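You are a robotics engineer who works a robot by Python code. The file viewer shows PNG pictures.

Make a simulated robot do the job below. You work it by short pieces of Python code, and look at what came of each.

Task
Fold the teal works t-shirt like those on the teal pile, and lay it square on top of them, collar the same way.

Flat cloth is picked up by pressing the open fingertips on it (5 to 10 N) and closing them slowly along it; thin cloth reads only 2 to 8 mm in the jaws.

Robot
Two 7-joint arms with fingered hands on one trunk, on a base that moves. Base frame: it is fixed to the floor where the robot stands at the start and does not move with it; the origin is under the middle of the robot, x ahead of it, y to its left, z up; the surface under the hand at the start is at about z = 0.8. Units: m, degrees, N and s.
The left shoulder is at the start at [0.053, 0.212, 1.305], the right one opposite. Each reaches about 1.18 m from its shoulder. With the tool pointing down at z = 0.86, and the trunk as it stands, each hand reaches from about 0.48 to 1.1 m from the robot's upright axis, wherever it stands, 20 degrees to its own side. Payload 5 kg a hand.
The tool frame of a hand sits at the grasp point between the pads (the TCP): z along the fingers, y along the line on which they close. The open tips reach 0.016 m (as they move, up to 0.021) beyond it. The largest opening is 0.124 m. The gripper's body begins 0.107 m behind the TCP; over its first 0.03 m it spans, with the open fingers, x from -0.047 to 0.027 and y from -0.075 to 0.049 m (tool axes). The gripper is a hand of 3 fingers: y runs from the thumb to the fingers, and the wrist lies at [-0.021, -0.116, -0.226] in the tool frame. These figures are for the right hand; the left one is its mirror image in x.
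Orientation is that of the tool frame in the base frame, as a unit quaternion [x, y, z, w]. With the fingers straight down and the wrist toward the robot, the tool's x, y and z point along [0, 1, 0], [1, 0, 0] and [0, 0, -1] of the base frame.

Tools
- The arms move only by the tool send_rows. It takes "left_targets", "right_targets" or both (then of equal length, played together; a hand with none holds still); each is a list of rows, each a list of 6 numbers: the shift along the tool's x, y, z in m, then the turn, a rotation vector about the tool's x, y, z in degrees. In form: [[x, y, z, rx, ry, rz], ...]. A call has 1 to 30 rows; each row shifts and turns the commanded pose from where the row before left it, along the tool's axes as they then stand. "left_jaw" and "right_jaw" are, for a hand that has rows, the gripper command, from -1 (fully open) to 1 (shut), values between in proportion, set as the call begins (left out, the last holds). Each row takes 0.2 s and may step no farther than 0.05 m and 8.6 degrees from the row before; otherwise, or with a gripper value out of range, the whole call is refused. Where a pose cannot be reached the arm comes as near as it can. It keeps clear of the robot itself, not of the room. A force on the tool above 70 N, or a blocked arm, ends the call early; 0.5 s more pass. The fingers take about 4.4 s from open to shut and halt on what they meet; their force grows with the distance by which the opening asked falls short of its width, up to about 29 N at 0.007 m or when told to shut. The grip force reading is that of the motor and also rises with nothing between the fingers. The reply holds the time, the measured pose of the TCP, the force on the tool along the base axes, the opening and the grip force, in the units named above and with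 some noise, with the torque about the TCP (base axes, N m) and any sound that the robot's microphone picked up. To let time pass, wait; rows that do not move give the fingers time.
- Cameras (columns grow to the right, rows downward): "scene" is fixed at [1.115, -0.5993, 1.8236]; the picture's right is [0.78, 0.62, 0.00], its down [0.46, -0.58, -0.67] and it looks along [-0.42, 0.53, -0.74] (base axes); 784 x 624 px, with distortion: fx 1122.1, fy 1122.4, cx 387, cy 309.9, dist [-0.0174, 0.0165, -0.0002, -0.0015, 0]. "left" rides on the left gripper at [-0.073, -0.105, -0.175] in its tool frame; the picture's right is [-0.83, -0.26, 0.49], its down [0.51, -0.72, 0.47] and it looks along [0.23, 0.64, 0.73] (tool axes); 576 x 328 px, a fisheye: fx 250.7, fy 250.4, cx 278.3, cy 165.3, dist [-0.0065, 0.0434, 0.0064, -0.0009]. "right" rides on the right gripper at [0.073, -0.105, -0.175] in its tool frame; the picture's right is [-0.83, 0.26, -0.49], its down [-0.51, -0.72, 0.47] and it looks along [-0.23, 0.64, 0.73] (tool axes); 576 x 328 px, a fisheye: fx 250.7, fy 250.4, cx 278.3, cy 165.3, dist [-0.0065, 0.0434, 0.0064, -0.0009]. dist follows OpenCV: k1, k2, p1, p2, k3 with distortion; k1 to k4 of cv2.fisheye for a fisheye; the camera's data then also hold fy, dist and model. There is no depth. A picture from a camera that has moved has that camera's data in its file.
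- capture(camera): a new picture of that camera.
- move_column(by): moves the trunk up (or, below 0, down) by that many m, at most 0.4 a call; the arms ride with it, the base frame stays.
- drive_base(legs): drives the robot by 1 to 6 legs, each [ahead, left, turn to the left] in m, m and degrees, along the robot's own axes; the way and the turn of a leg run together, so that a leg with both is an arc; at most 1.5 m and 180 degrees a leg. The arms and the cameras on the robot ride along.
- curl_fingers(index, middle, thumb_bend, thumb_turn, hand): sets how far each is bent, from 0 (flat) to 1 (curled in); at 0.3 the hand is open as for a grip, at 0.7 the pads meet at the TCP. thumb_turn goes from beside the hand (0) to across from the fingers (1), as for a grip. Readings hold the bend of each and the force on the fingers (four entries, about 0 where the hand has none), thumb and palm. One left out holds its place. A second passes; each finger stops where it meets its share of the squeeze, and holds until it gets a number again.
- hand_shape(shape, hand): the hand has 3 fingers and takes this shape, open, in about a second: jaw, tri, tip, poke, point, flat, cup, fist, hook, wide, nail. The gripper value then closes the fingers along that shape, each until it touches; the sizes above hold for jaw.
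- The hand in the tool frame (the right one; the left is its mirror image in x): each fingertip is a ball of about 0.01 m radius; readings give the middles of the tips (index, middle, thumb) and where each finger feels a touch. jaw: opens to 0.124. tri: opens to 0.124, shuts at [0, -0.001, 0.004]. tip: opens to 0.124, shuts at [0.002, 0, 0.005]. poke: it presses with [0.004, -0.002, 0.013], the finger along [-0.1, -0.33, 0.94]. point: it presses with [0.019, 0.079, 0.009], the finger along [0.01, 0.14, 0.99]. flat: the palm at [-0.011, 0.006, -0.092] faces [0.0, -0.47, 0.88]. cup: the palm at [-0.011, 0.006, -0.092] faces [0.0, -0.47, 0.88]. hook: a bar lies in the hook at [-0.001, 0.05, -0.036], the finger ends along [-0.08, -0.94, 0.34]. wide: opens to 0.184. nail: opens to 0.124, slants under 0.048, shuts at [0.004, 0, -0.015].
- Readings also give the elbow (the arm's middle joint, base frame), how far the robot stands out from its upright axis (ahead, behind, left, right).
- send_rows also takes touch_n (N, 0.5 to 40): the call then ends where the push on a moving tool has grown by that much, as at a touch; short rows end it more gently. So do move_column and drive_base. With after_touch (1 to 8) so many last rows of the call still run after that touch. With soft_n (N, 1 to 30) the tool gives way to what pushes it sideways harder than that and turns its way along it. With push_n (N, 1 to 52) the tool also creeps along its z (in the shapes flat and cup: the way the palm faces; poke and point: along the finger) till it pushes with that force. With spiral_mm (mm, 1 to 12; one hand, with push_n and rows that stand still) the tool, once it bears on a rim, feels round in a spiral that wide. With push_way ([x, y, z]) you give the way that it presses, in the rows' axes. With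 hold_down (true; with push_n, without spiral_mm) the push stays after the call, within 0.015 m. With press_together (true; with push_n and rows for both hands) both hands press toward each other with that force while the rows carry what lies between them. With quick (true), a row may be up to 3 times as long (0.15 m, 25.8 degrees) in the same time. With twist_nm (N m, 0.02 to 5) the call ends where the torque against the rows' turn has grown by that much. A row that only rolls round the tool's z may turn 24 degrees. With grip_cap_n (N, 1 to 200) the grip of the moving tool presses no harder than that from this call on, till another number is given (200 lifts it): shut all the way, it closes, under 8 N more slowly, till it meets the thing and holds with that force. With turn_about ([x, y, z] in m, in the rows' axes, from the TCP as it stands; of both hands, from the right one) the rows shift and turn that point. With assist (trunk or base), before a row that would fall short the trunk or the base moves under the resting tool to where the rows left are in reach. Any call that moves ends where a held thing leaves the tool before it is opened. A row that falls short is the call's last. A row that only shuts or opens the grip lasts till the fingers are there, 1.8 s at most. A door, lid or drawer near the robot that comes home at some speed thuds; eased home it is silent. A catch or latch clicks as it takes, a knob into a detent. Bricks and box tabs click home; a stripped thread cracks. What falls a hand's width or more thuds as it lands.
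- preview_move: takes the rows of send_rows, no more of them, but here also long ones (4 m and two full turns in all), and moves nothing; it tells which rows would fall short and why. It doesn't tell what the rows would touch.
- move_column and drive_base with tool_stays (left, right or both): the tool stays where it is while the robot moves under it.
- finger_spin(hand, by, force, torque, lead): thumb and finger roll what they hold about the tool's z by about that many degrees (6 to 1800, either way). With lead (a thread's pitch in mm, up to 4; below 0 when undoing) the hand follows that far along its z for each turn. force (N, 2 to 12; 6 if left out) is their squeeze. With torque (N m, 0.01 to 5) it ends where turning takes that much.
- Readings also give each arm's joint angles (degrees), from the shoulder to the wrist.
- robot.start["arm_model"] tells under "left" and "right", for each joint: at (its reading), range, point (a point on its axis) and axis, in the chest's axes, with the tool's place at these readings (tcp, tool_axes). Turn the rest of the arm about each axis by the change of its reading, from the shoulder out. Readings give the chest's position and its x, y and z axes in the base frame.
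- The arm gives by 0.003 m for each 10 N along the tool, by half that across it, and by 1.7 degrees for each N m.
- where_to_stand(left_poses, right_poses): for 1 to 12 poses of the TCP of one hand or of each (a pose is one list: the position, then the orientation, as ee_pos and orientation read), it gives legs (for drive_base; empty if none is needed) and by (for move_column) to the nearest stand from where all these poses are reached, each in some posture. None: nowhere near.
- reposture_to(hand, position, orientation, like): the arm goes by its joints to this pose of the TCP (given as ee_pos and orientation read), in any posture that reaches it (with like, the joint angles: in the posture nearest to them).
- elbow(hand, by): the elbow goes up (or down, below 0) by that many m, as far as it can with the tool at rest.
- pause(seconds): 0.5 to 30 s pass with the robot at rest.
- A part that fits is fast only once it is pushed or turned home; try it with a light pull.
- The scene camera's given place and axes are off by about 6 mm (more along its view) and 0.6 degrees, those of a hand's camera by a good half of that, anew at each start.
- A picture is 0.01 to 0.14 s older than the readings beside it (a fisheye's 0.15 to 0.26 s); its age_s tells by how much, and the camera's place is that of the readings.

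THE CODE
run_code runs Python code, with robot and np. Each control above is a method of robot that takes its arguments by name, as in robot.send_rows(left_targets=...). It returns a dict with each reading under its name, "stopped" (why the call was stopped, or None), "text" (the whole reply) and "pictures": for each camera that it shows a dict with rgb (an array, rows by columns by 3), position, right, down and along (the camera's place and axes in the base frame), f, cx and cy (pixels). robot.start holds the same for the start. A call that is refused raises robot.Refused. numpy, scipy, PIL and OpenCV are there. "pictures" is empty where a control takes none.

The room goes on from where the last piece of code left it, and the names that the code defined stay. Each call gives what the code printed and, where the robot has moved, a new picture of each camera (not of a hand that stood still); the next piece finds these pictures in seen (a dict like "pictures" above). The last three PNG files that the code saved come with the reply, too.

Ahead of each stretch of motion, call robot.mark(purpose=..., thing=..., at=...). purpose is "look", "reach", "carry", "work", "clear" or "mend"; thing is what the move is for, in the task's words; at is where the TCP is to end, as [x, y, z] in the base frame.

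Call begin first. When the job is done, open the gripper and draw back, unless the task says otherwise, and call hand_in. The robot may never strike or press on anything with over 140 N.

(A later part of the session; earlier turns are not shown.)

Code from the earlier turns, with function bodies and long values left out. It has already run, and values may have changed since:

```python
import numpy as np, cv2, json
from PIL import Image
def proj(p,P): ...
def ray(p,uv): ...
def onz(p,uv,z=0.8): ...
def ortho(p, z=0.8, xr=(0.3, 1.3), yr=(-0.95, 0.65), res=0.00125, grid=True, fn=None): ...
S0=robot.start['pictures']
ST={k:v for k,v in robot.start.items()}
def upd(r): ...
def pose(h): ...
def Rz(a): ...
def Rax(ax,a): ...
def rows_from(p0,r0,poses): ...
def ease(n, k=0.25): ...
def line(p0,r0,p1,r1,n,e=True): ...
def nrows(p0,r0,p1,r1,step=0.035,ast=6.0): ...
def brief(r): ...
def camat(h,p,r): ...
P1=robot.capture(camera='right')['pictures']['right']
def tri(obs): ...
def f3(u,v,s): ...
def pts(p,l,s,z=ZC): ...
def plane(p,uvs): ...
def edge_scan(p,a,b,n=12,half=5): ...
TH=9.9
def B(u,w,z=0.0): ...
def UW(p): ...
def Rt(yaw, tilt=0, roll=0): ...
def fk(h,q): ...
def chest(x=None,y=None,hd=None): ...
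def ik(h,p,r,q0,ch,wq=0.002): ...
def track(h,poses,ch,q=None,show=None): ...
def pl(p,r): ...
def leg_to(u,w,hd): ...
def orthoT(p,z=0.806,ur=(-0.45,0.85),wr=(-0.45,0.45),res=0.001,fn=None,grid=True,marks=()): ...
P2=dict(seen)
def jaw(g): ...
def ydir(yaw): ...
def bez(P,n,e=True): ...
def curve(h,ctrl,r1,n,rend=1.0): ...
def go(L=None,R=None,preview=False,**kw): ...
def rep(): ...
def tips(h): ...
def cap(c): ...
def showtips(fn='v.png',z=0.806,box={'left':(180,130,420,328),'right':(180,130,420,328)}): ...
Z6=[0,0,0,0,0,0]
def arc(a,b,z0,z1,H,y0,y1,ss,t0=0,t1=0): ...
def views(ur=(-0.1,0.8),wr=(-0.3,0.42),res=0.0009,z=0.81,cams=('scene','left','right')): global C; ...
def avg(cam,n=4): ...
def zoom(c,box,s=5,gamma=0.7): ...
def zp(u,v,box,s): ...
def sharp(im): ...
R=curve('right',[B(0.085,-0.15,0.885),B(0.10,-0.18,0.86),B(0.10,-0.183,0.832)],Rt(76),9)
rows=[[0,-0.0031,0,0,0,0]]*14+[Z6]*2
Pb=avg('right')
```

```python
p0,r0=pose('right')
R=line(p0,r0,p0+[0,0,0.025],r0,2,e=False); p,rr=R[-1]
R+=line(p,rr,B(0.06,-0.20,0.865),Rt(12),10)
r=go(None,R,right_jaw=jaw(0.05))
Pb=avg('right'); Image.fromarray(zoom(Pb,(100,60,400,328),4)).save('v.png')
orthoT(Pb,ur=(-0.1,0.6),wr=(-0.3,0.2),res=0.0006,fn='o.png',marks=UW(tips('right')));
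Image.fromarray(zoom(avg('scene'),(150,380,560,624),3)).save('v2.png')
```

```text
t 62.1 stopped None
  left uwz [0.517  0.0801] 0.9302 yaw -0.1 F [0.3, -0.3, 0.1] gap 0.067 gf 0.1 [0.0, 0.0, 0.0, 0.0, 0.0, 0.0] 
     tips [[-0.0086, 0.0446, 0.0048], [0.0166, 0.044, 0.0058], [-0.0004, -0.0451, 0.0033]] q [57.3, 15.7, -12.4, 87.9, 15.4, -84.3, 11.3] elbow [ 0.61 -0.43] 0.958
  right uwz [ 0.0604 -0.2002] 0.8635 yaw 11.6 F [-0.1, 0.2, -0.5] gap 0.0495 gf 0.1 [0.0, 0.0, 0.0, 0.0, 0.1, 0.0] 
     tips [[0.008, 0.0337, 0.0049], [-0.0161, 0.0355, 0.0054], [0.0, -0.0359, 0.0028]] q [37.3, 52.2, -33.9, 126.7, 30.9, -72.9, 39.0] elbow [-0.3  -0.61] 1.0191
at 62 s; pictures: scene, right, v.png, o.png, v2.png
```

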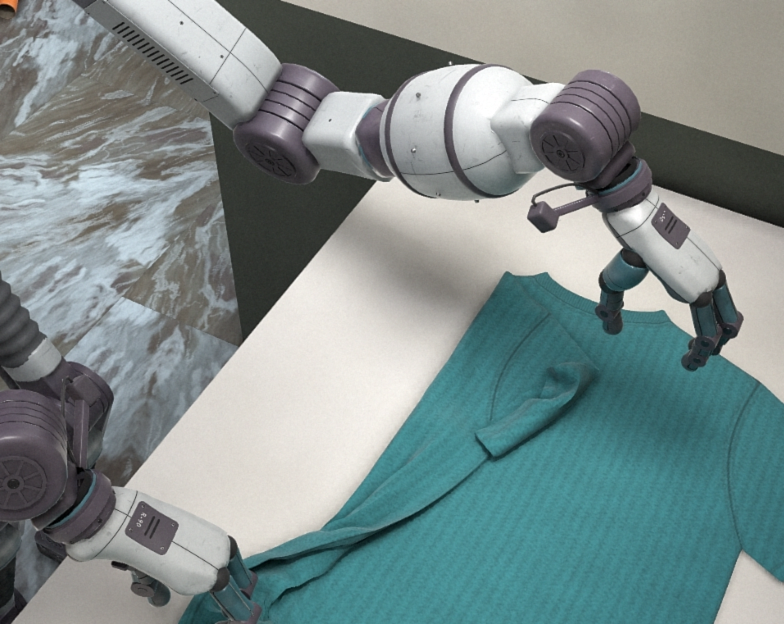

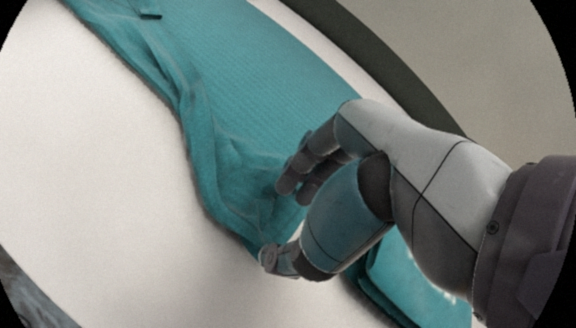

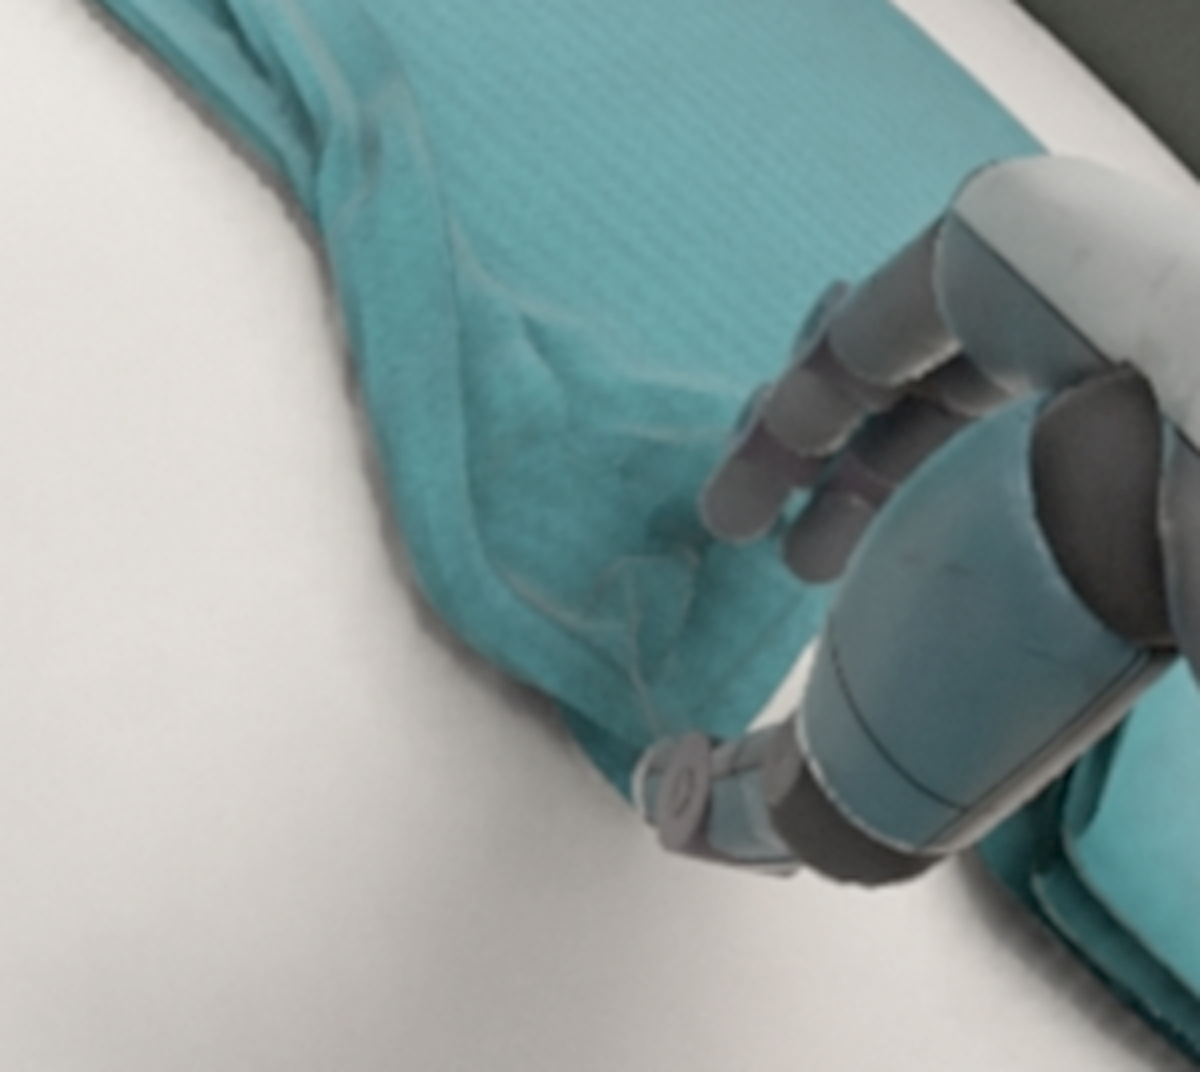

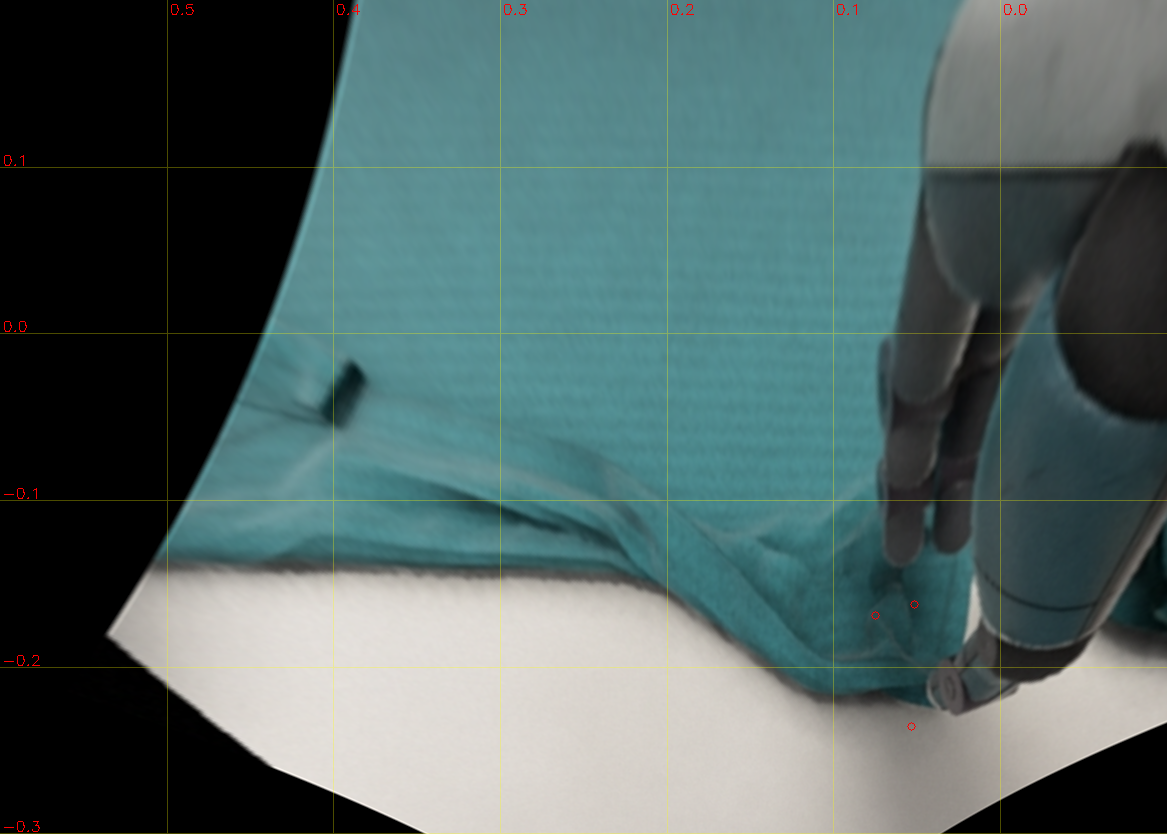

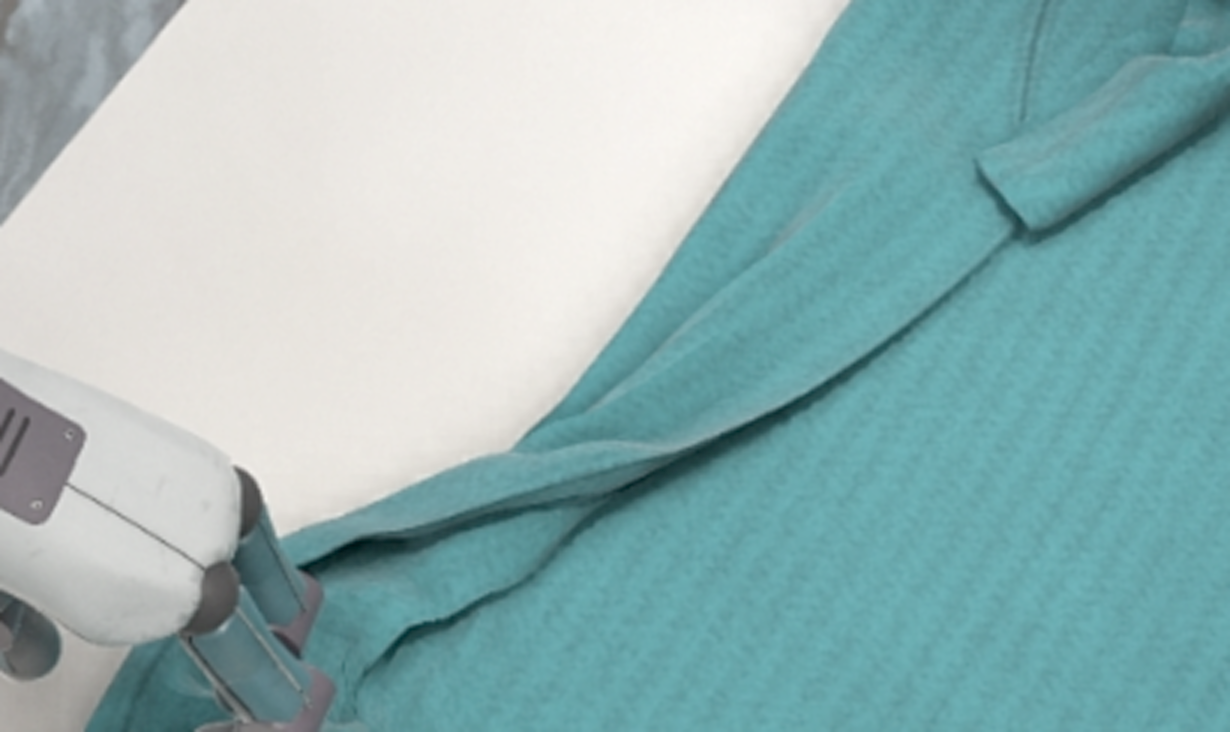

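```python
R=curve('right',[B(0.060,-0.210,0.845),B(0.060,-0.210,0.828)],Rt(12),4)
rows=rows_from(*pose('right'),R)+[Z6]*4
robot.mark(purpose='mend',thing='teal t-shirt, pinch the near hem corner',at=B(0.064,-0.19,0.82).tolist())
r=upd(robot.send_rows(right_targets=rows,push_n=6)); rep()
if ST['right_force'][2]>3:
    rows=[[0,0.0028,0,0,0,0]]*8+[Z6]*4
    r=upd(robot.send_rows(right_targets=rows,right_jaw=1,push_n=6)); rep()
Pb=avg('right'); Image.fromarray(zoom(Pb,(150,90,400,328),4)).save('v.png')
```

```text
t 64.0 stopped None
  left uwz [0.5178 0.0794] 0.9306 yaw -0.1 F [0.6, -0.3, 0.0] gap 0.067 gf 0.1 [0.1, 0.1, 0.0, 0.0, 0.1, 0.0] 
     tips [[-0.0086, 0.0446, 0.0048], [0.0166, 0.044, 0.0058], [-0.0004, -0.0451, 0.0033]] q [57.3, 15.8, -12.3, 87.9, 15.4, -84.3, 11.2] elbow [ 0.62 -0.43] 0.9582
  right uwz [ 0.0594 -0.2092] 0.8207 yaw 12.3 F [-0.7, -0.8, 5.9] gap 0.0502 gf 0.1 [0.0, 0.1, 0.0, 0.0, 0.0, 0.1] 
     tips [[0.0086, 0.0336, 0.005], [-0.0161, 0.0355, 0.0054], [0.0, -0.0359, 0.0028]] q [33.1, 52.0, -34.7, 124.8, 26.9, -67.4, 38.8] elbow [-0.29 -0.64] 1.01
t 66.8 stopped None
  left uwz [0.5177 0.0795] 0.9306 yaw -0.1 F [0.5, -0.5, 0.1] gap 0.067 gf 0.0 [0.0, 0.0, 0.0, 0.0, 0.0, 0.0] 
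     tips [[-0.0086, 0.0446, 0.0048], [0.0166, 0.044, 0.0058], [-0.0004, -0.0451, 0.0033]] q [57.3, 15.8, -12.3, 87.9, 15.4, -84.3, 11.2] elbow [ 0.62 -0.43] 0.9582
  right uwz [ 0.0645 -0.1875] 0.8213 yaw 12.3 F [1.3, -0.9, 7.8] gap 0.0 gf 28.8 [0.0, 0.0, 0.0, 0.0, 0.0, 0.0] 
     tips [[0.0124, 0.0053, 0.0053], [-0.0156, -0.0001, 0.0039], [0.0006, -0.0095, 0.0036]] q [35.7, 49.9, -35.3, 122.1, 27.8, -68.2, 37.2] elbow [-0.28 -0.62] 1.002
at 67 s; pictures: scene, right, v.png
```

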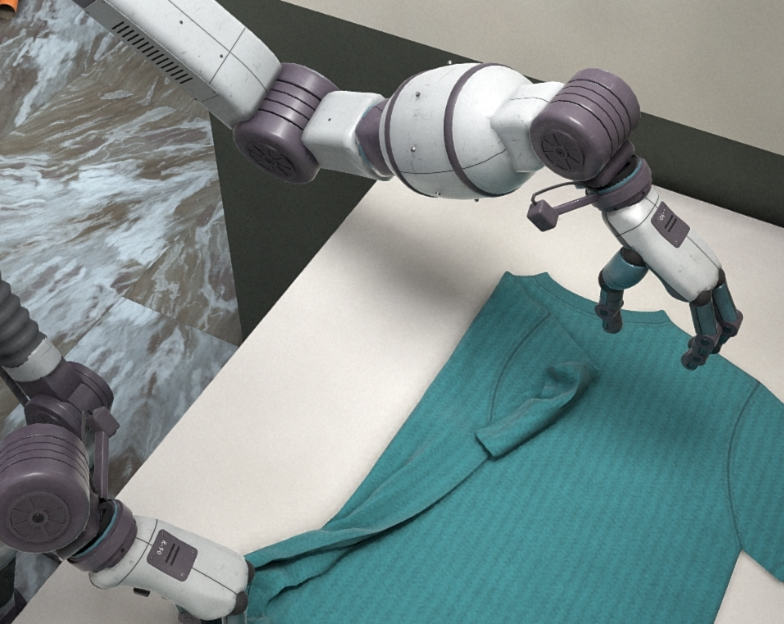

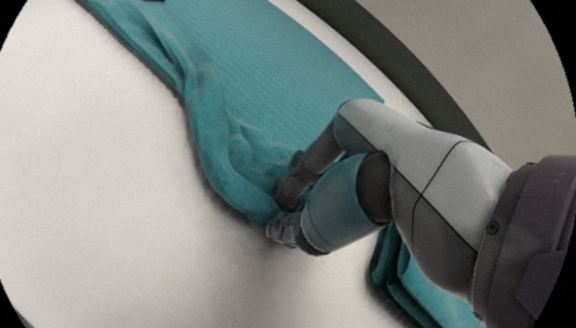

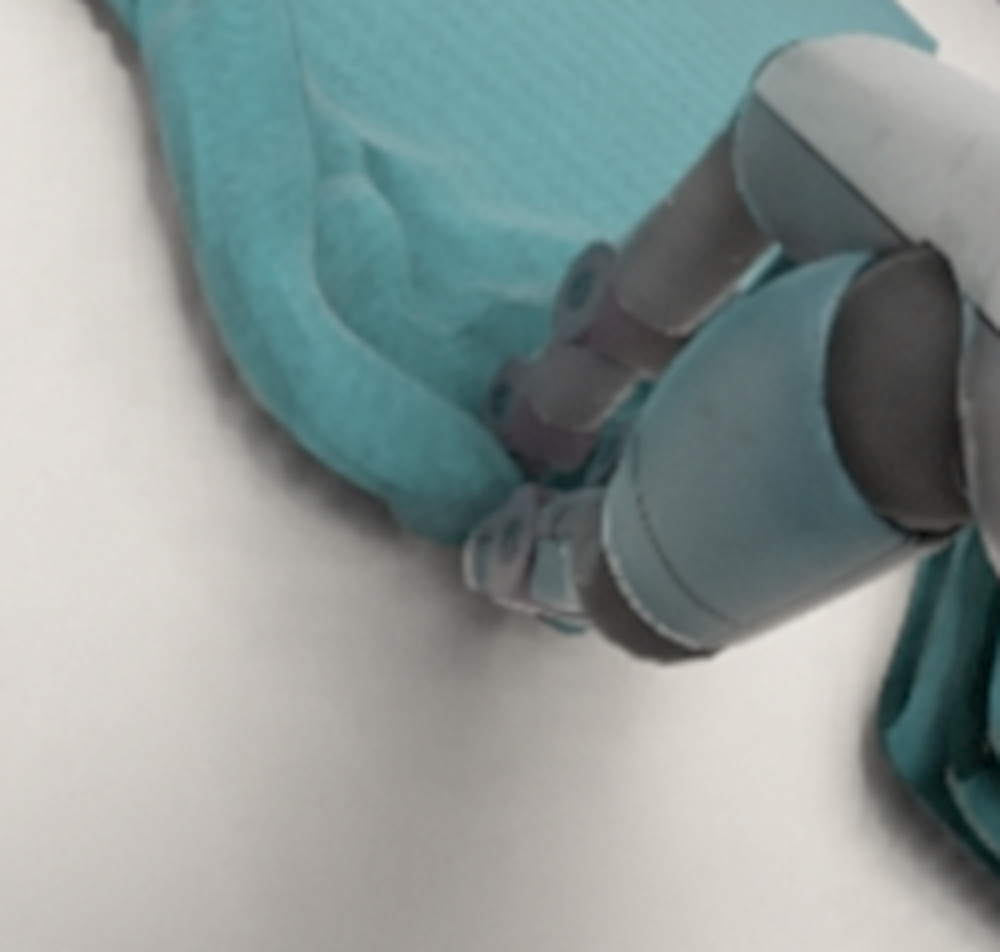

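```python
aR=UW(pose('right')[0]); bR=np.array([0.030,-0.075])
ss=ease(12,0.2)
A_R=arc(aR,bR,0.821,0.833,0.052,12,-5,ss)
robot.mark(purpose='work',thing='teal t-shirt, fold the near hem corner in',at=B(*bR,0.833).tolist())
r=go(None,A_R[:6])
Pb=avg('right'); Image.fromarray(zoom(Pb,(100,60,400,328),4)).save('v.png')
```

```text
t 68.9 stopped None
  left uwz [0.5177 0.0797] 0.9308 yaw -0.1 F [0.5, -0.3, 0.4] gap 0.067 gf 0.0 [0.0, 0.0, 0.0, 0.0, 0.1, 0.0] 
     tips [[-0.0086, 0.0446, 0.0048], [0.0166, 0.044, 0.0058], [-0.0004, -0.0451, 0.0033]] q [57.3, 15.8, -12.3, 87.9, 15.4, -84.3, 11.2] elbow [ 0.62 -0.43] 0.9582
  right uwz [ 0.0469 -0.1314] 0.8767 yaw 3.4 F [0.0, 0.2, -0.1] gap 0.0 gf 29.0 [0.0, 0.1, 0.0, 0.0, 0.1, 0.0] 
     tips [[0.0103, 0.0061, 0.0059], [-0.0167, -0.0001, 0.0039], [0.0006, -0.0095, 0.0036]] q [43.4, 46.5, -32.8, 118.8, 29.8, -77.8, 40.6] elbow [-0.26 -0.57] 1.002
at 69 s; pictures: scene, right, v.png
```

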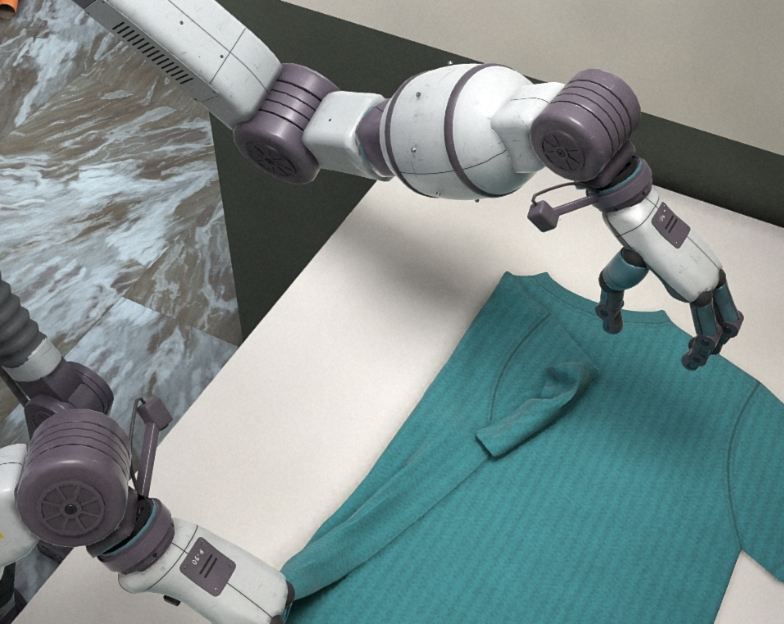

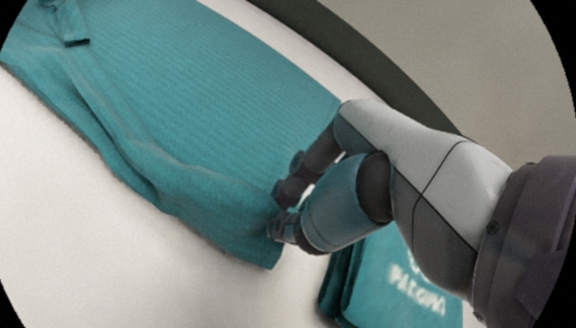

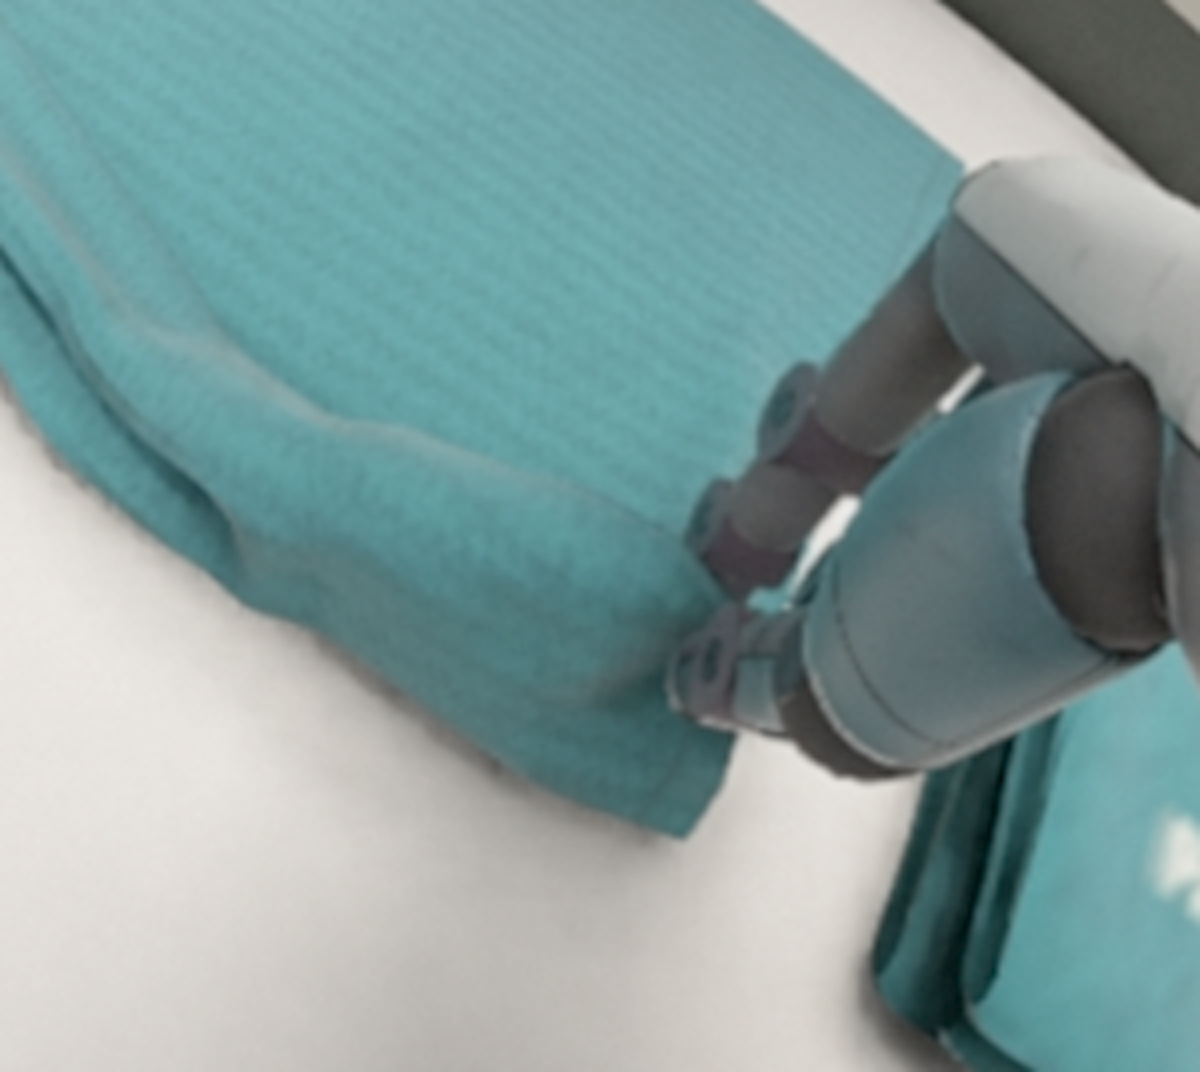

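```python
print(UW(onz(Pb,[zp(685,838,(100,60),4),zp(250,605,(100,60),4)],0.81)).round(3))
r=go(None,A_R[6:])
Pb=avg('right'); Image.fromarray(zoom(Pb,(60,60,400,328),4)).save('v.png')
orthoT(Pb,z=0.81,ur=(-0.1,0.6),wr=(-0.25,0.3),res=0.0006,fn='o.png',marks=UW(tips('right')));
```

```text
[[ 0.01  -0.156]
 [ 0.138 -0.161]]
t 70.8 stopped None
  left uwz [0.5178 0.0798] 0.9307 yaw -0.1 F [-0.2, 0.0, 0.4] gap 0.067 gf 0.0 [0.0, 0.1, 0.0, 0.1, 0.0, 0.1] 
     tips [[-0.0086, 0.0446, 0.0048], [0.0166, 0.044, 0.0058], [-0.0004, -0.0451, 0.0033]] q [57.3, 15.8, -12.3, 87.9, 15.4, -84.3, 11.2] elbow [ 0.62 -0.43] 0.9582
  right uwz [ 0.0299 -0.0745] 0.8326 yaw -5.1 F [0.1, 0.0, 0.2] gap 0.0 gf 29.0 [0.1, 0.0, 0.0, 0.0, 0.0, 0.0] 
     tips [[0.0103, 0.0061, 0.0059], [-0.0167, -0.0001, 0.0039], [0.0006, -0.0095, 0.0036]] q [45.2, 41.1, -33.7, 108.3, 23.5, -76.4, 43.5] elbow [-0.23 -0.55] 0.979
at 73 s; pictures: scene, right, v.png, o.png
```

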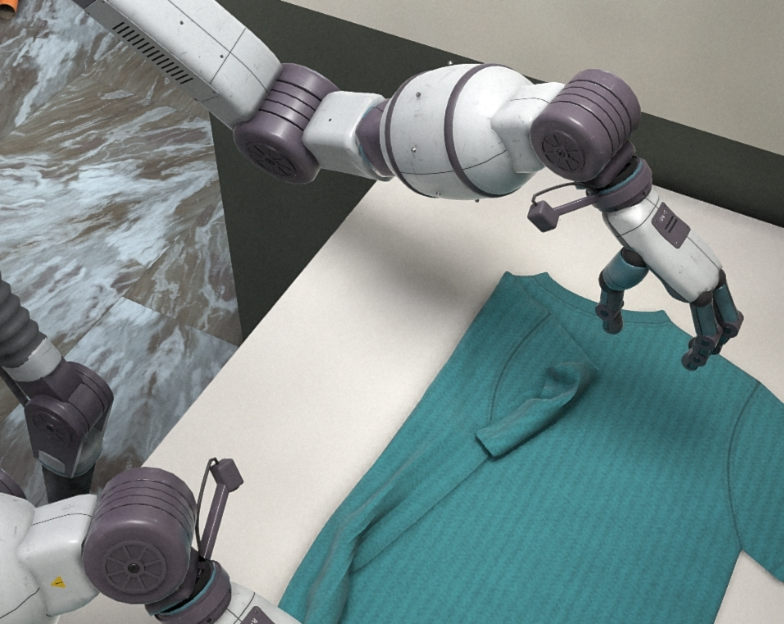

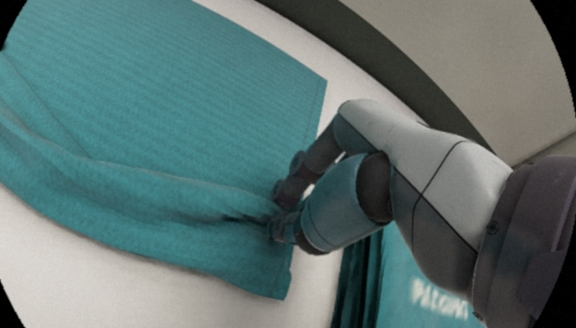

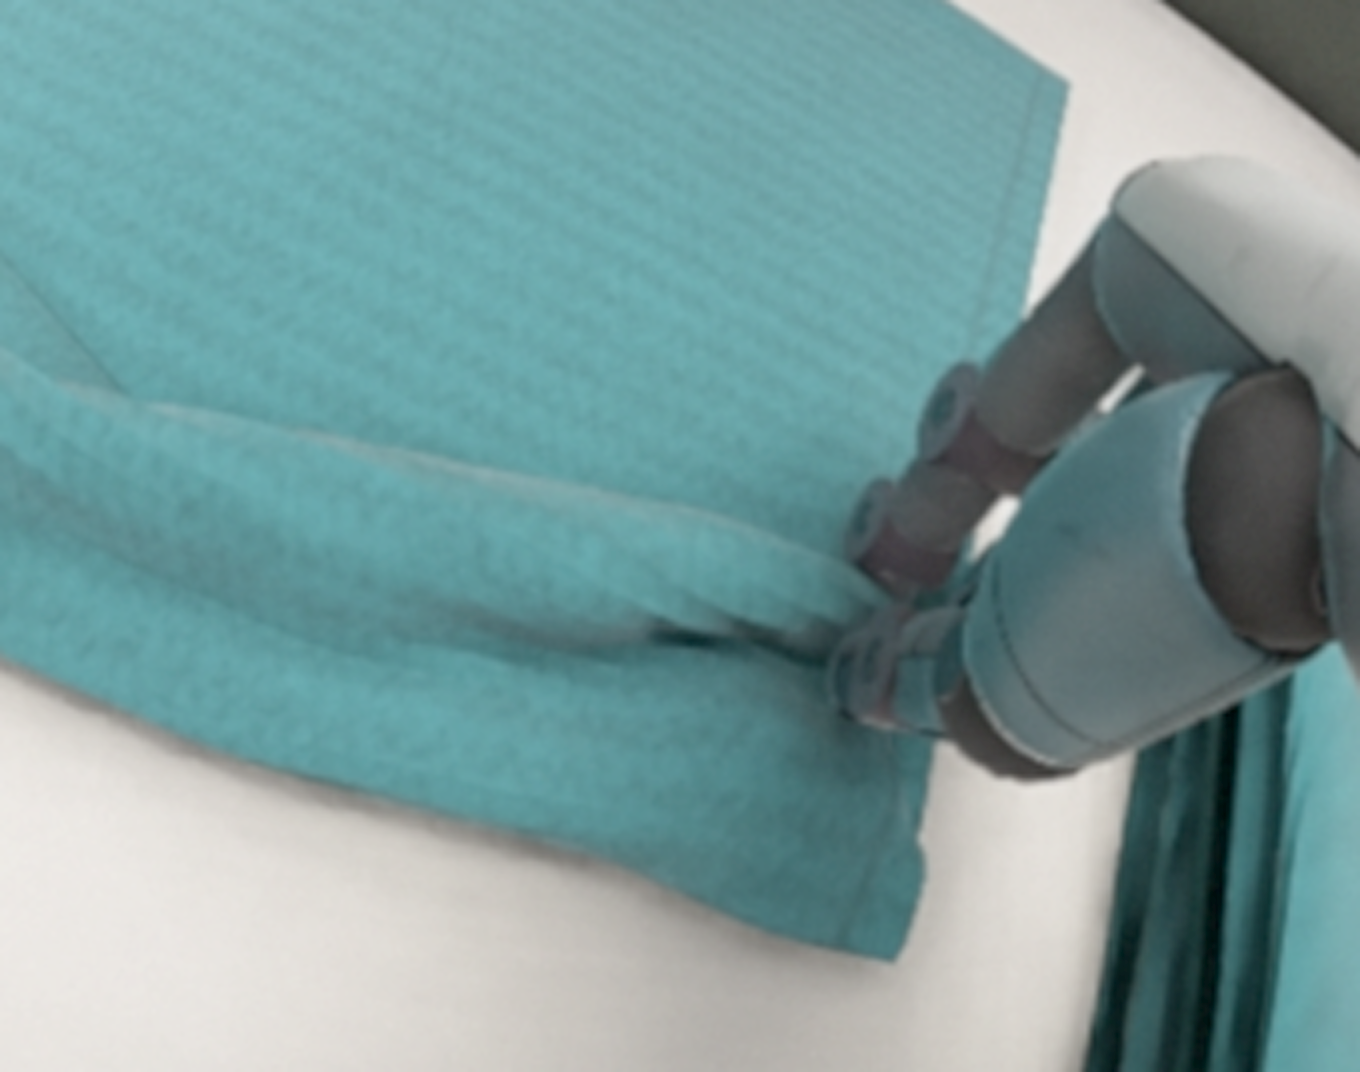

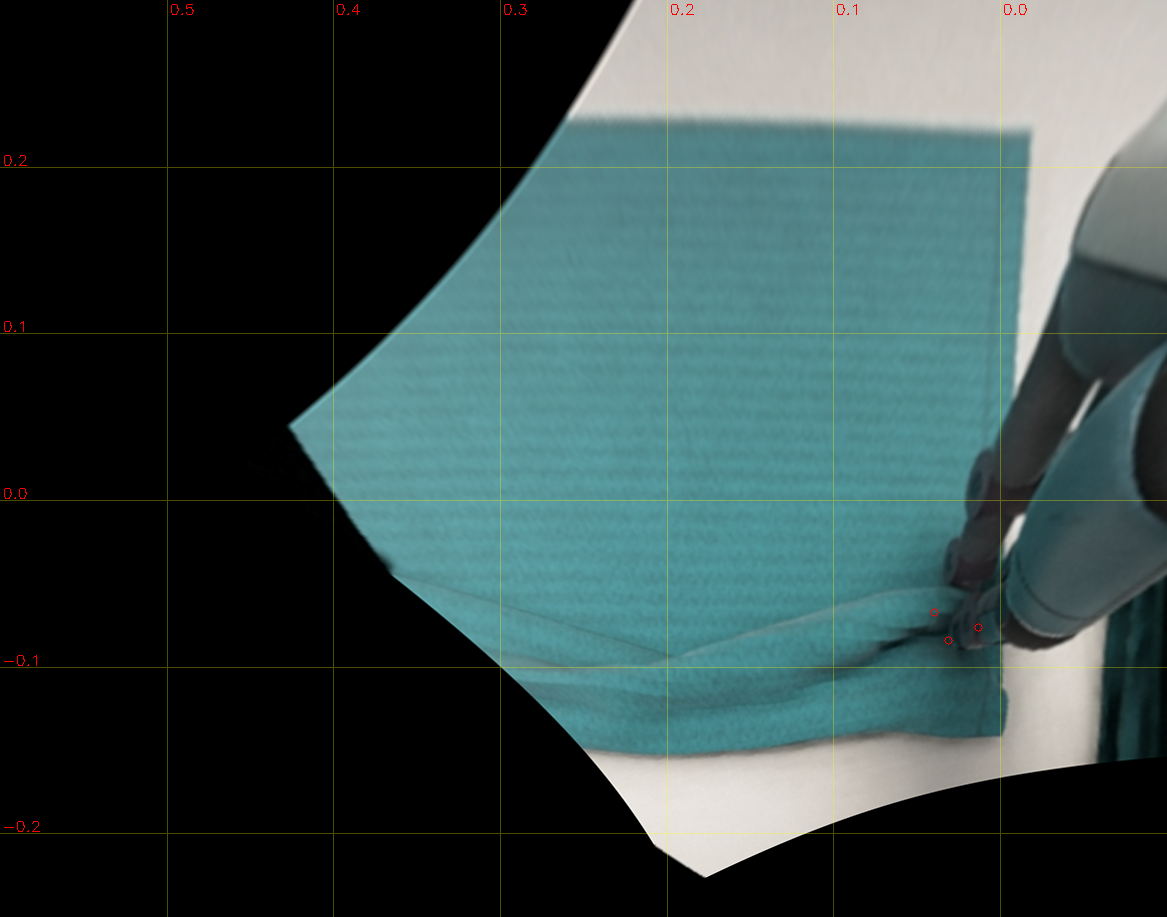

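```python
r=go(None,curve('right',[B(0.016,-0.069,0.835)],Rt(-5),3))
robot.mark(purpose='clear',thing='teal t-shirt, near hem corner',at=B(0.03,0.0,0.92).tolist())
R=curve('right',[B(0.016,-0.060,0.837)],Rt(-5),4); p,rr=R[-1]
pts_,s=bez([p,B(0.016,-0.055,0.89),B(0.025,0.03,0.93)],7); R+=[(q,Rt(-5)) for q in pts_]
r=go(None,R,right_jaw=jaw(0.06))
views(ur=(-0.15,0.75),wr=(-0.25,0.42),z=0.806)
```

```text
t 77.1 stopped None
  left uwz [0.5178 0.0798] 0.9305 yaw -0.1 F [-0.2, 0.0, 0.4] gap 0.067 gf 0.1 [0.0, 0.0, 0.0, 0.0, 0.0, 0.0] 
     tips [[-0.0086, 0.0446, 0.0048], [0.0166, 0.044, 0.0058], [-0.0004, -0.0451, 0.0033]] q [57.4, 15.8, -12.3, 88.0, 15.4, -84.4, 11.2] elbow [ 0.62 -0.43] 0.9571
  right uwz [ 0.0158 -0.0693] 0.835 yaw -5.0 F [0.1, 0.1, 0.1] gap 0.0 gf 29.0 [0.1, 0.1, 0.0, 0.1, 0.0, 0.0] 
     tips [[0.0103, 0.0061, 0.0059], [-0.0167, -0.0001, 0.0039], [0.0006, -0.0095, 0.0036]] q [45.5, 42.5, -33.7, 107.9, 24.3, -74.8, 43.3] elbow [-0.24 -0.55] 0.9871
t 79.9 stopped None
  left uwz [0.5177 0.0798] 0.9304 yaw -0.1 F [-0.3, -0.1, 0.2] gap 0.067 gf 0.1 [0.1, 0.0, 0.0, 0.1, 0.0, 0.0] 
     tips [[-0.0086, 0.0446, 0.0048], [0.0166, 0.044, 0.0058], [-0.0004, -0.0451, 0.0033]] q [57.4, 15.8, -12.4, 88.0, 15.4, -84.4, 11.2] elbow [ 0.62 -0.43] 0.9571
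  right uwz [0.025  0.0299] 0.9302 yaw -5.1 F [0.1, 0.0, 0.0] gap 0.0587 gf 0.0 [0.1, 0.0, 0.0, 0.0, 0.0, 0.0] 
     tips [[0.009, 0.0387, 0.0051], [-0.0148, 0.0395, 0.0041], [-0.0002, -0.0408, 0.0038]] q [60.3, 35.9, -33.6, 97.0, 29.2, -81.1, 36.2] elbow [-0.2  -0.45] 1.0191
at 80 s; pictures: scene, right, o_scene.png, o_left.png, o_right.png
```

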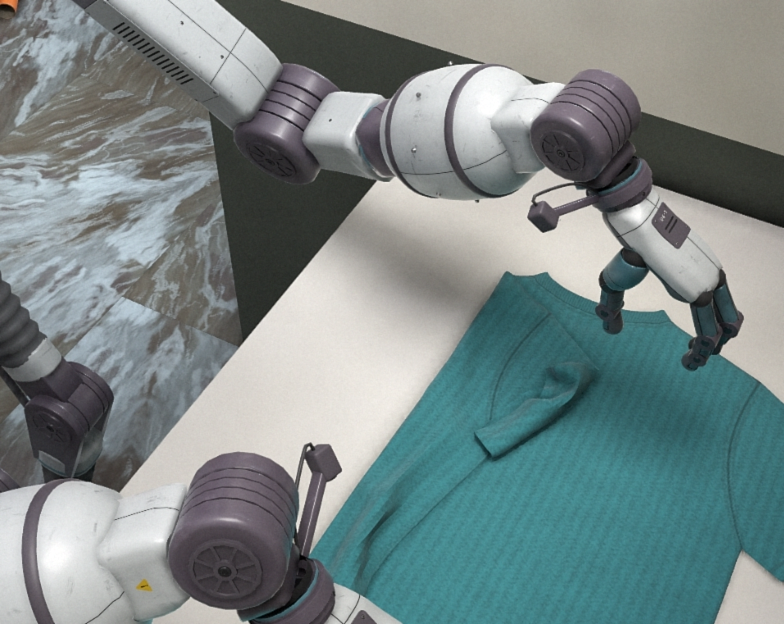

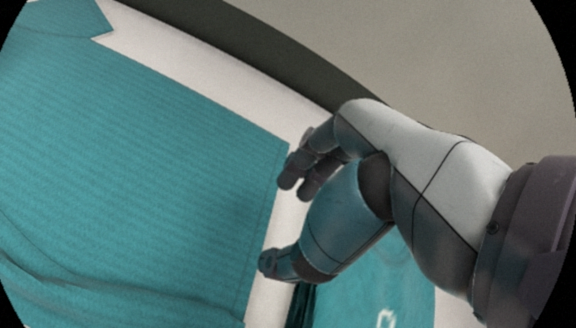

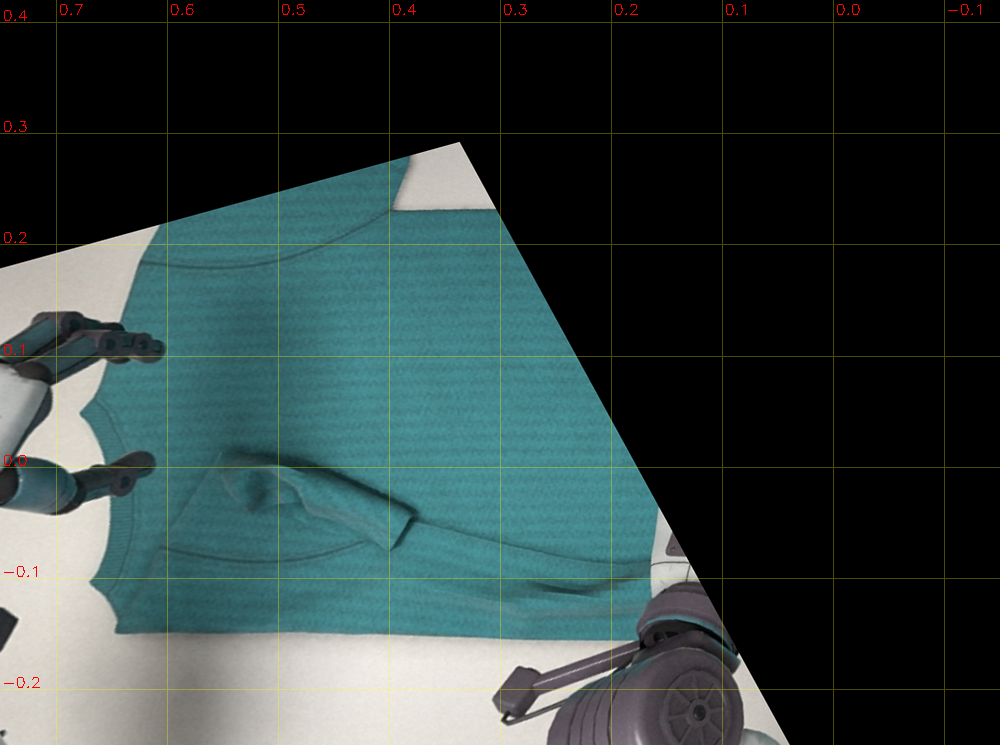

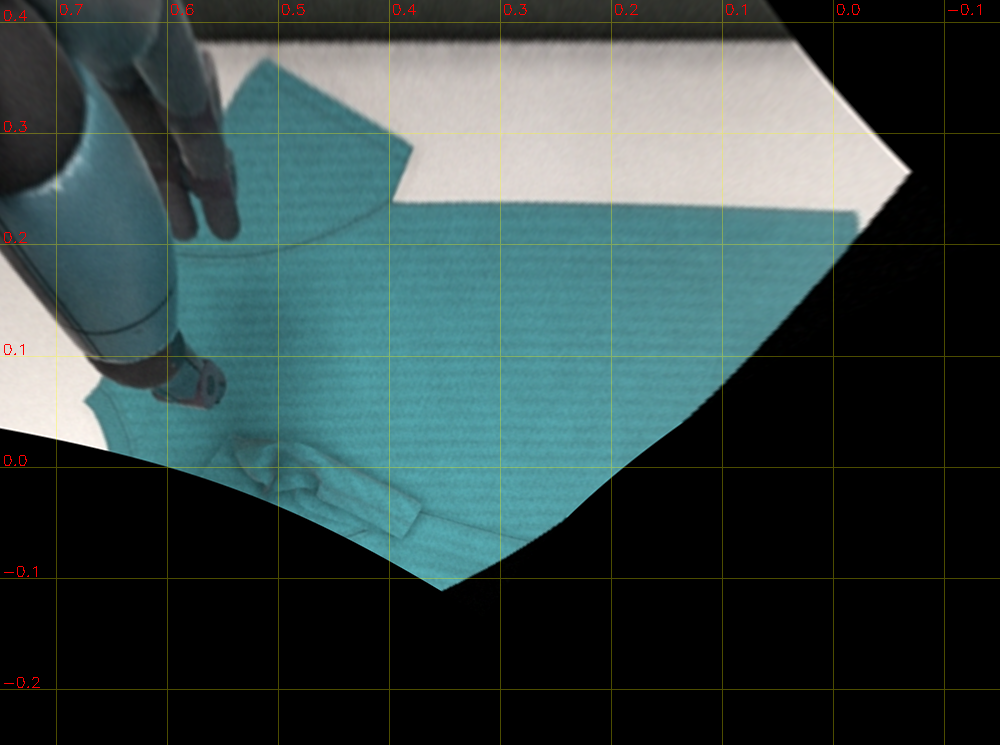

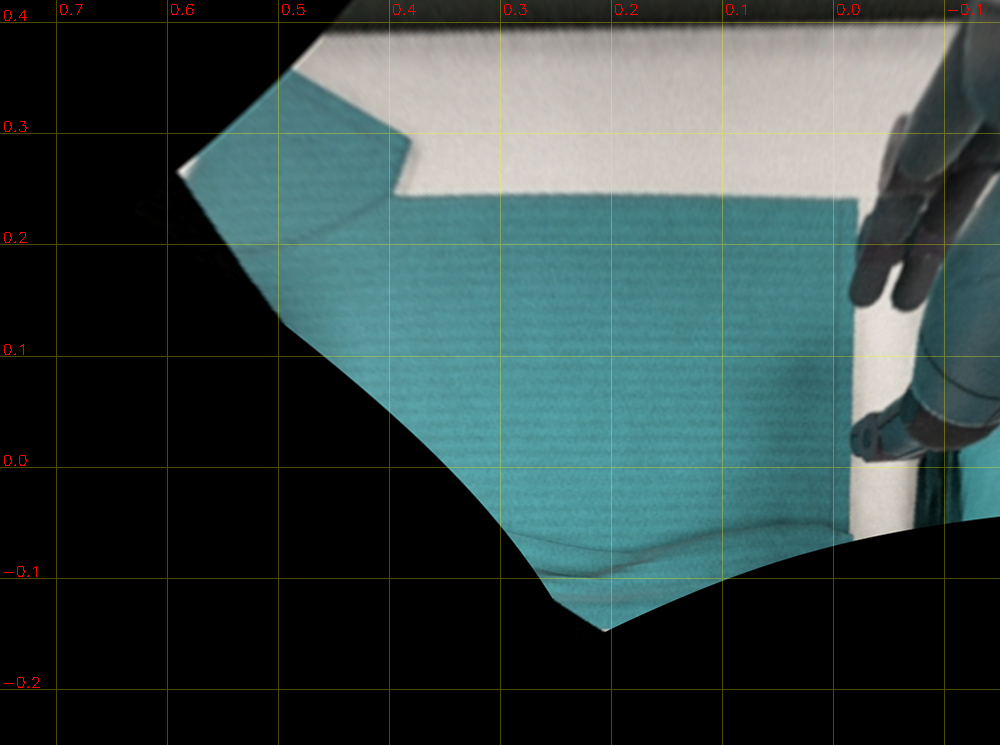

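```python
def band_top(p,cols):
    g=cv2.GaussianBlur(p['rgb'].astype(np.float32).mean(2),(0,0),0.8); out=[]
    for u in cols:
        zs=np.arange(0.86,0.97,0.0005); P=np.array([B(u,0.39,z) for z in zs]); uv=proj(p,P)
        if (uv<2).any() or (uv[:,0]>573).any() or (uv[:,1]>325).any(): continue
        from scipy.ndimage import map_coordinates
        v=map_coordinates(g,[uv[:,1],uv[:,0]],order=3); i=np.argmax(np.gradient(v)); out.append((u,zs[i]))
    return out
rowsA=[];rowsb=[]
for name,p,cols in [('S0r',S0['right'],[-0.2,-0.1,0,0.1,0.2]),('P1',P1,[-0.4,-0.2,0,0.1]),('S0l',S0['left'],[0.3,0.4,0.5]),('P2l',P2['left'],[0.3,0.4,0.5]),('Cl',C['left'],[0.3,0.4,0.5]),('Cr',C['right'],[-0.05,0,0.1,0.2]),('Pb',Pb,[-0.1,0,0.1])]:
    o=band_top(p,cols); cw=UW(p['position'])[1]; cz=p['position'][2]
    if o:
        z=np.median([x[1] for x in o]); sl=(z-cz)/(0.39-cw); print(name,round(cw,3),round(cz,3),[round(x[1],4) for x in o],round(sl,3)); rowsA.append([1,-sl]); rowsb.append(z-sl*0.39)
print('z,w',np.linalg.lstsq(np.array(rowsA),np.array(rowsb),rcond=None)[0])
s=avg('scene'); im=s['rgb'].copy(); p,rr=pose('left')
for y in(0.04,0.05,0.06,0.07,0.08):
    uv=proj(s,p+rr.apply([[0.016,y,z] for z in np.linspace(-0.12,0.02,8)])); cv2.polylines(im,[(uv*16).astype(np.int32)],False,(255,0,0) if y==0.06 else (255,255,0),1,cv2.LINE_AA,4)
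Image.fromarray(zoom({'rgb':im},(600,220,784,400),6,0.8)).save('v.png')
for (u,w) in [(0.28,-0.70),(0.28,-0.66),(0.28,-0.62)]:
    x,y,_=B(u,w); ch=chest(x,y,TH); print('stand',u,w)
    track('left',[(B(.477,.314,.82),Rt(-25)),(B(.477,.13,.94),Rt(0,-15)),(B(.477,-.04,.835),Rt(25,-30))],ch)
    track('right',[(B(.012,.21,.82),Rt(0)),(B(.012,.06,.835),Rt(0,-30))],ch)
```

```text
S0r -0.265 1.258 [np.float64(0.912), np.float64(0.911), np.float64(0.91), np.float64(0.9085), np.float64(0.907)] -0.531
P1 -0.242 1.265 [np.float64(0.9085)] -0.565
S0l -0.2 1.204 [np.float64(0.9065), np.float64(0.906)] -0.504
P2l -0.216 1.204 [np.float64(0.906), np.float64(0.906)] -0.491
Cl -0.026 1.104 [np.float64(0.9055), np.float64(0.905)] -0.479
Cr -0.07 1.105 [np.float64(0.915), np.float64(0.9145), np.float64(0.913)] -0.415
Pb -0.173 1.008 [np.float64(0.9095)] -0.174
z,w [0.91158423 0.38332197]
stand 0.28 -0.7
  left 0 err 0.000 0.0 [ 79.   6. -10.  31.  30. -56. -31.] elbow uwz [ 0.54 -0.22] 1.09
  left 1 err 0.000 0.0 [ 46.  -1.   1. 102.  -0. -75.  -2.] elbow uwz [ 0.49 -0.41] 0.89
  left 2 err 0.000 0.0 [ 14. -18.   0. 119. -39. -46.  20.] elbow uwz [ 0.35 -0.66] 0.85
  right 0 err 0.000 0.0 [ 64.  29. -37.  71.  31. -63.  23.] elbow uwz [-0.14 -0.33] 1.02
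  right 1 err 0.000 0.0 [ 27.  30. -16. 108.   0. -43.  34.] elbow uwz [-0.16 -0.56] 0.9
stand 0.28 -0.66
  left 0 err 0.000 0.0 [ 70.   9. -13.  49.  30. -63. -24.] elbow uwz [ 0.56 -0.22] 1.03
  left 1 err 0.000 0.0 [ 42.   3.  -2. 109.   2. -78.   3.] elbow uwz [ 0.52 -0.4 ] 0.87
  left 2 err 0.000 0.0 [  9. -11.  -5. 123. -40. -50.  28.] elbow uwz [ 0.4  -0.66] 0.84
  right 0 err 0.000 0.0 [ 60.  32. -36.  80.  30. -65.  26.] elbow uwz [-0.16 -0.32] 1.0
  right 1 err 0.000 0.0 [ 23.  32. -15. 113.  -2. -44.  37.] elbow uwz [-0.18 -0.56] 0.9
stand 0.28 -0.62
  left 0 err 0.000 0.0 [ 64.  12. -14.  61.  31. -67. -20.] elbow uwz [ 0.58 -0.22] 0.99
  left 1 err 0.000 0.0 [ 38.   6.  -4. 115.   3. -80.   6.] elbow uwz [ 0.54 -0.39] 0.86
  left 2 err 0.000 0.0 [  4.  -7.  -8. 127. -42. -52.  32.] elbow uwz [ 0.43 -0.66] 0.84
  right 0 err 0.000 0.0 [ 56.  35. -36.  87.  29. -67.  29.] elbow uwz [-0.19 -0.31] 0.99
  right 1 err 0.000 0.0 [ 18.  34. -14. 118.  -4. -45.  39.] elbow uwz [-0.19 -0.55] 0.9
at 80 s; pictures: v.png
```

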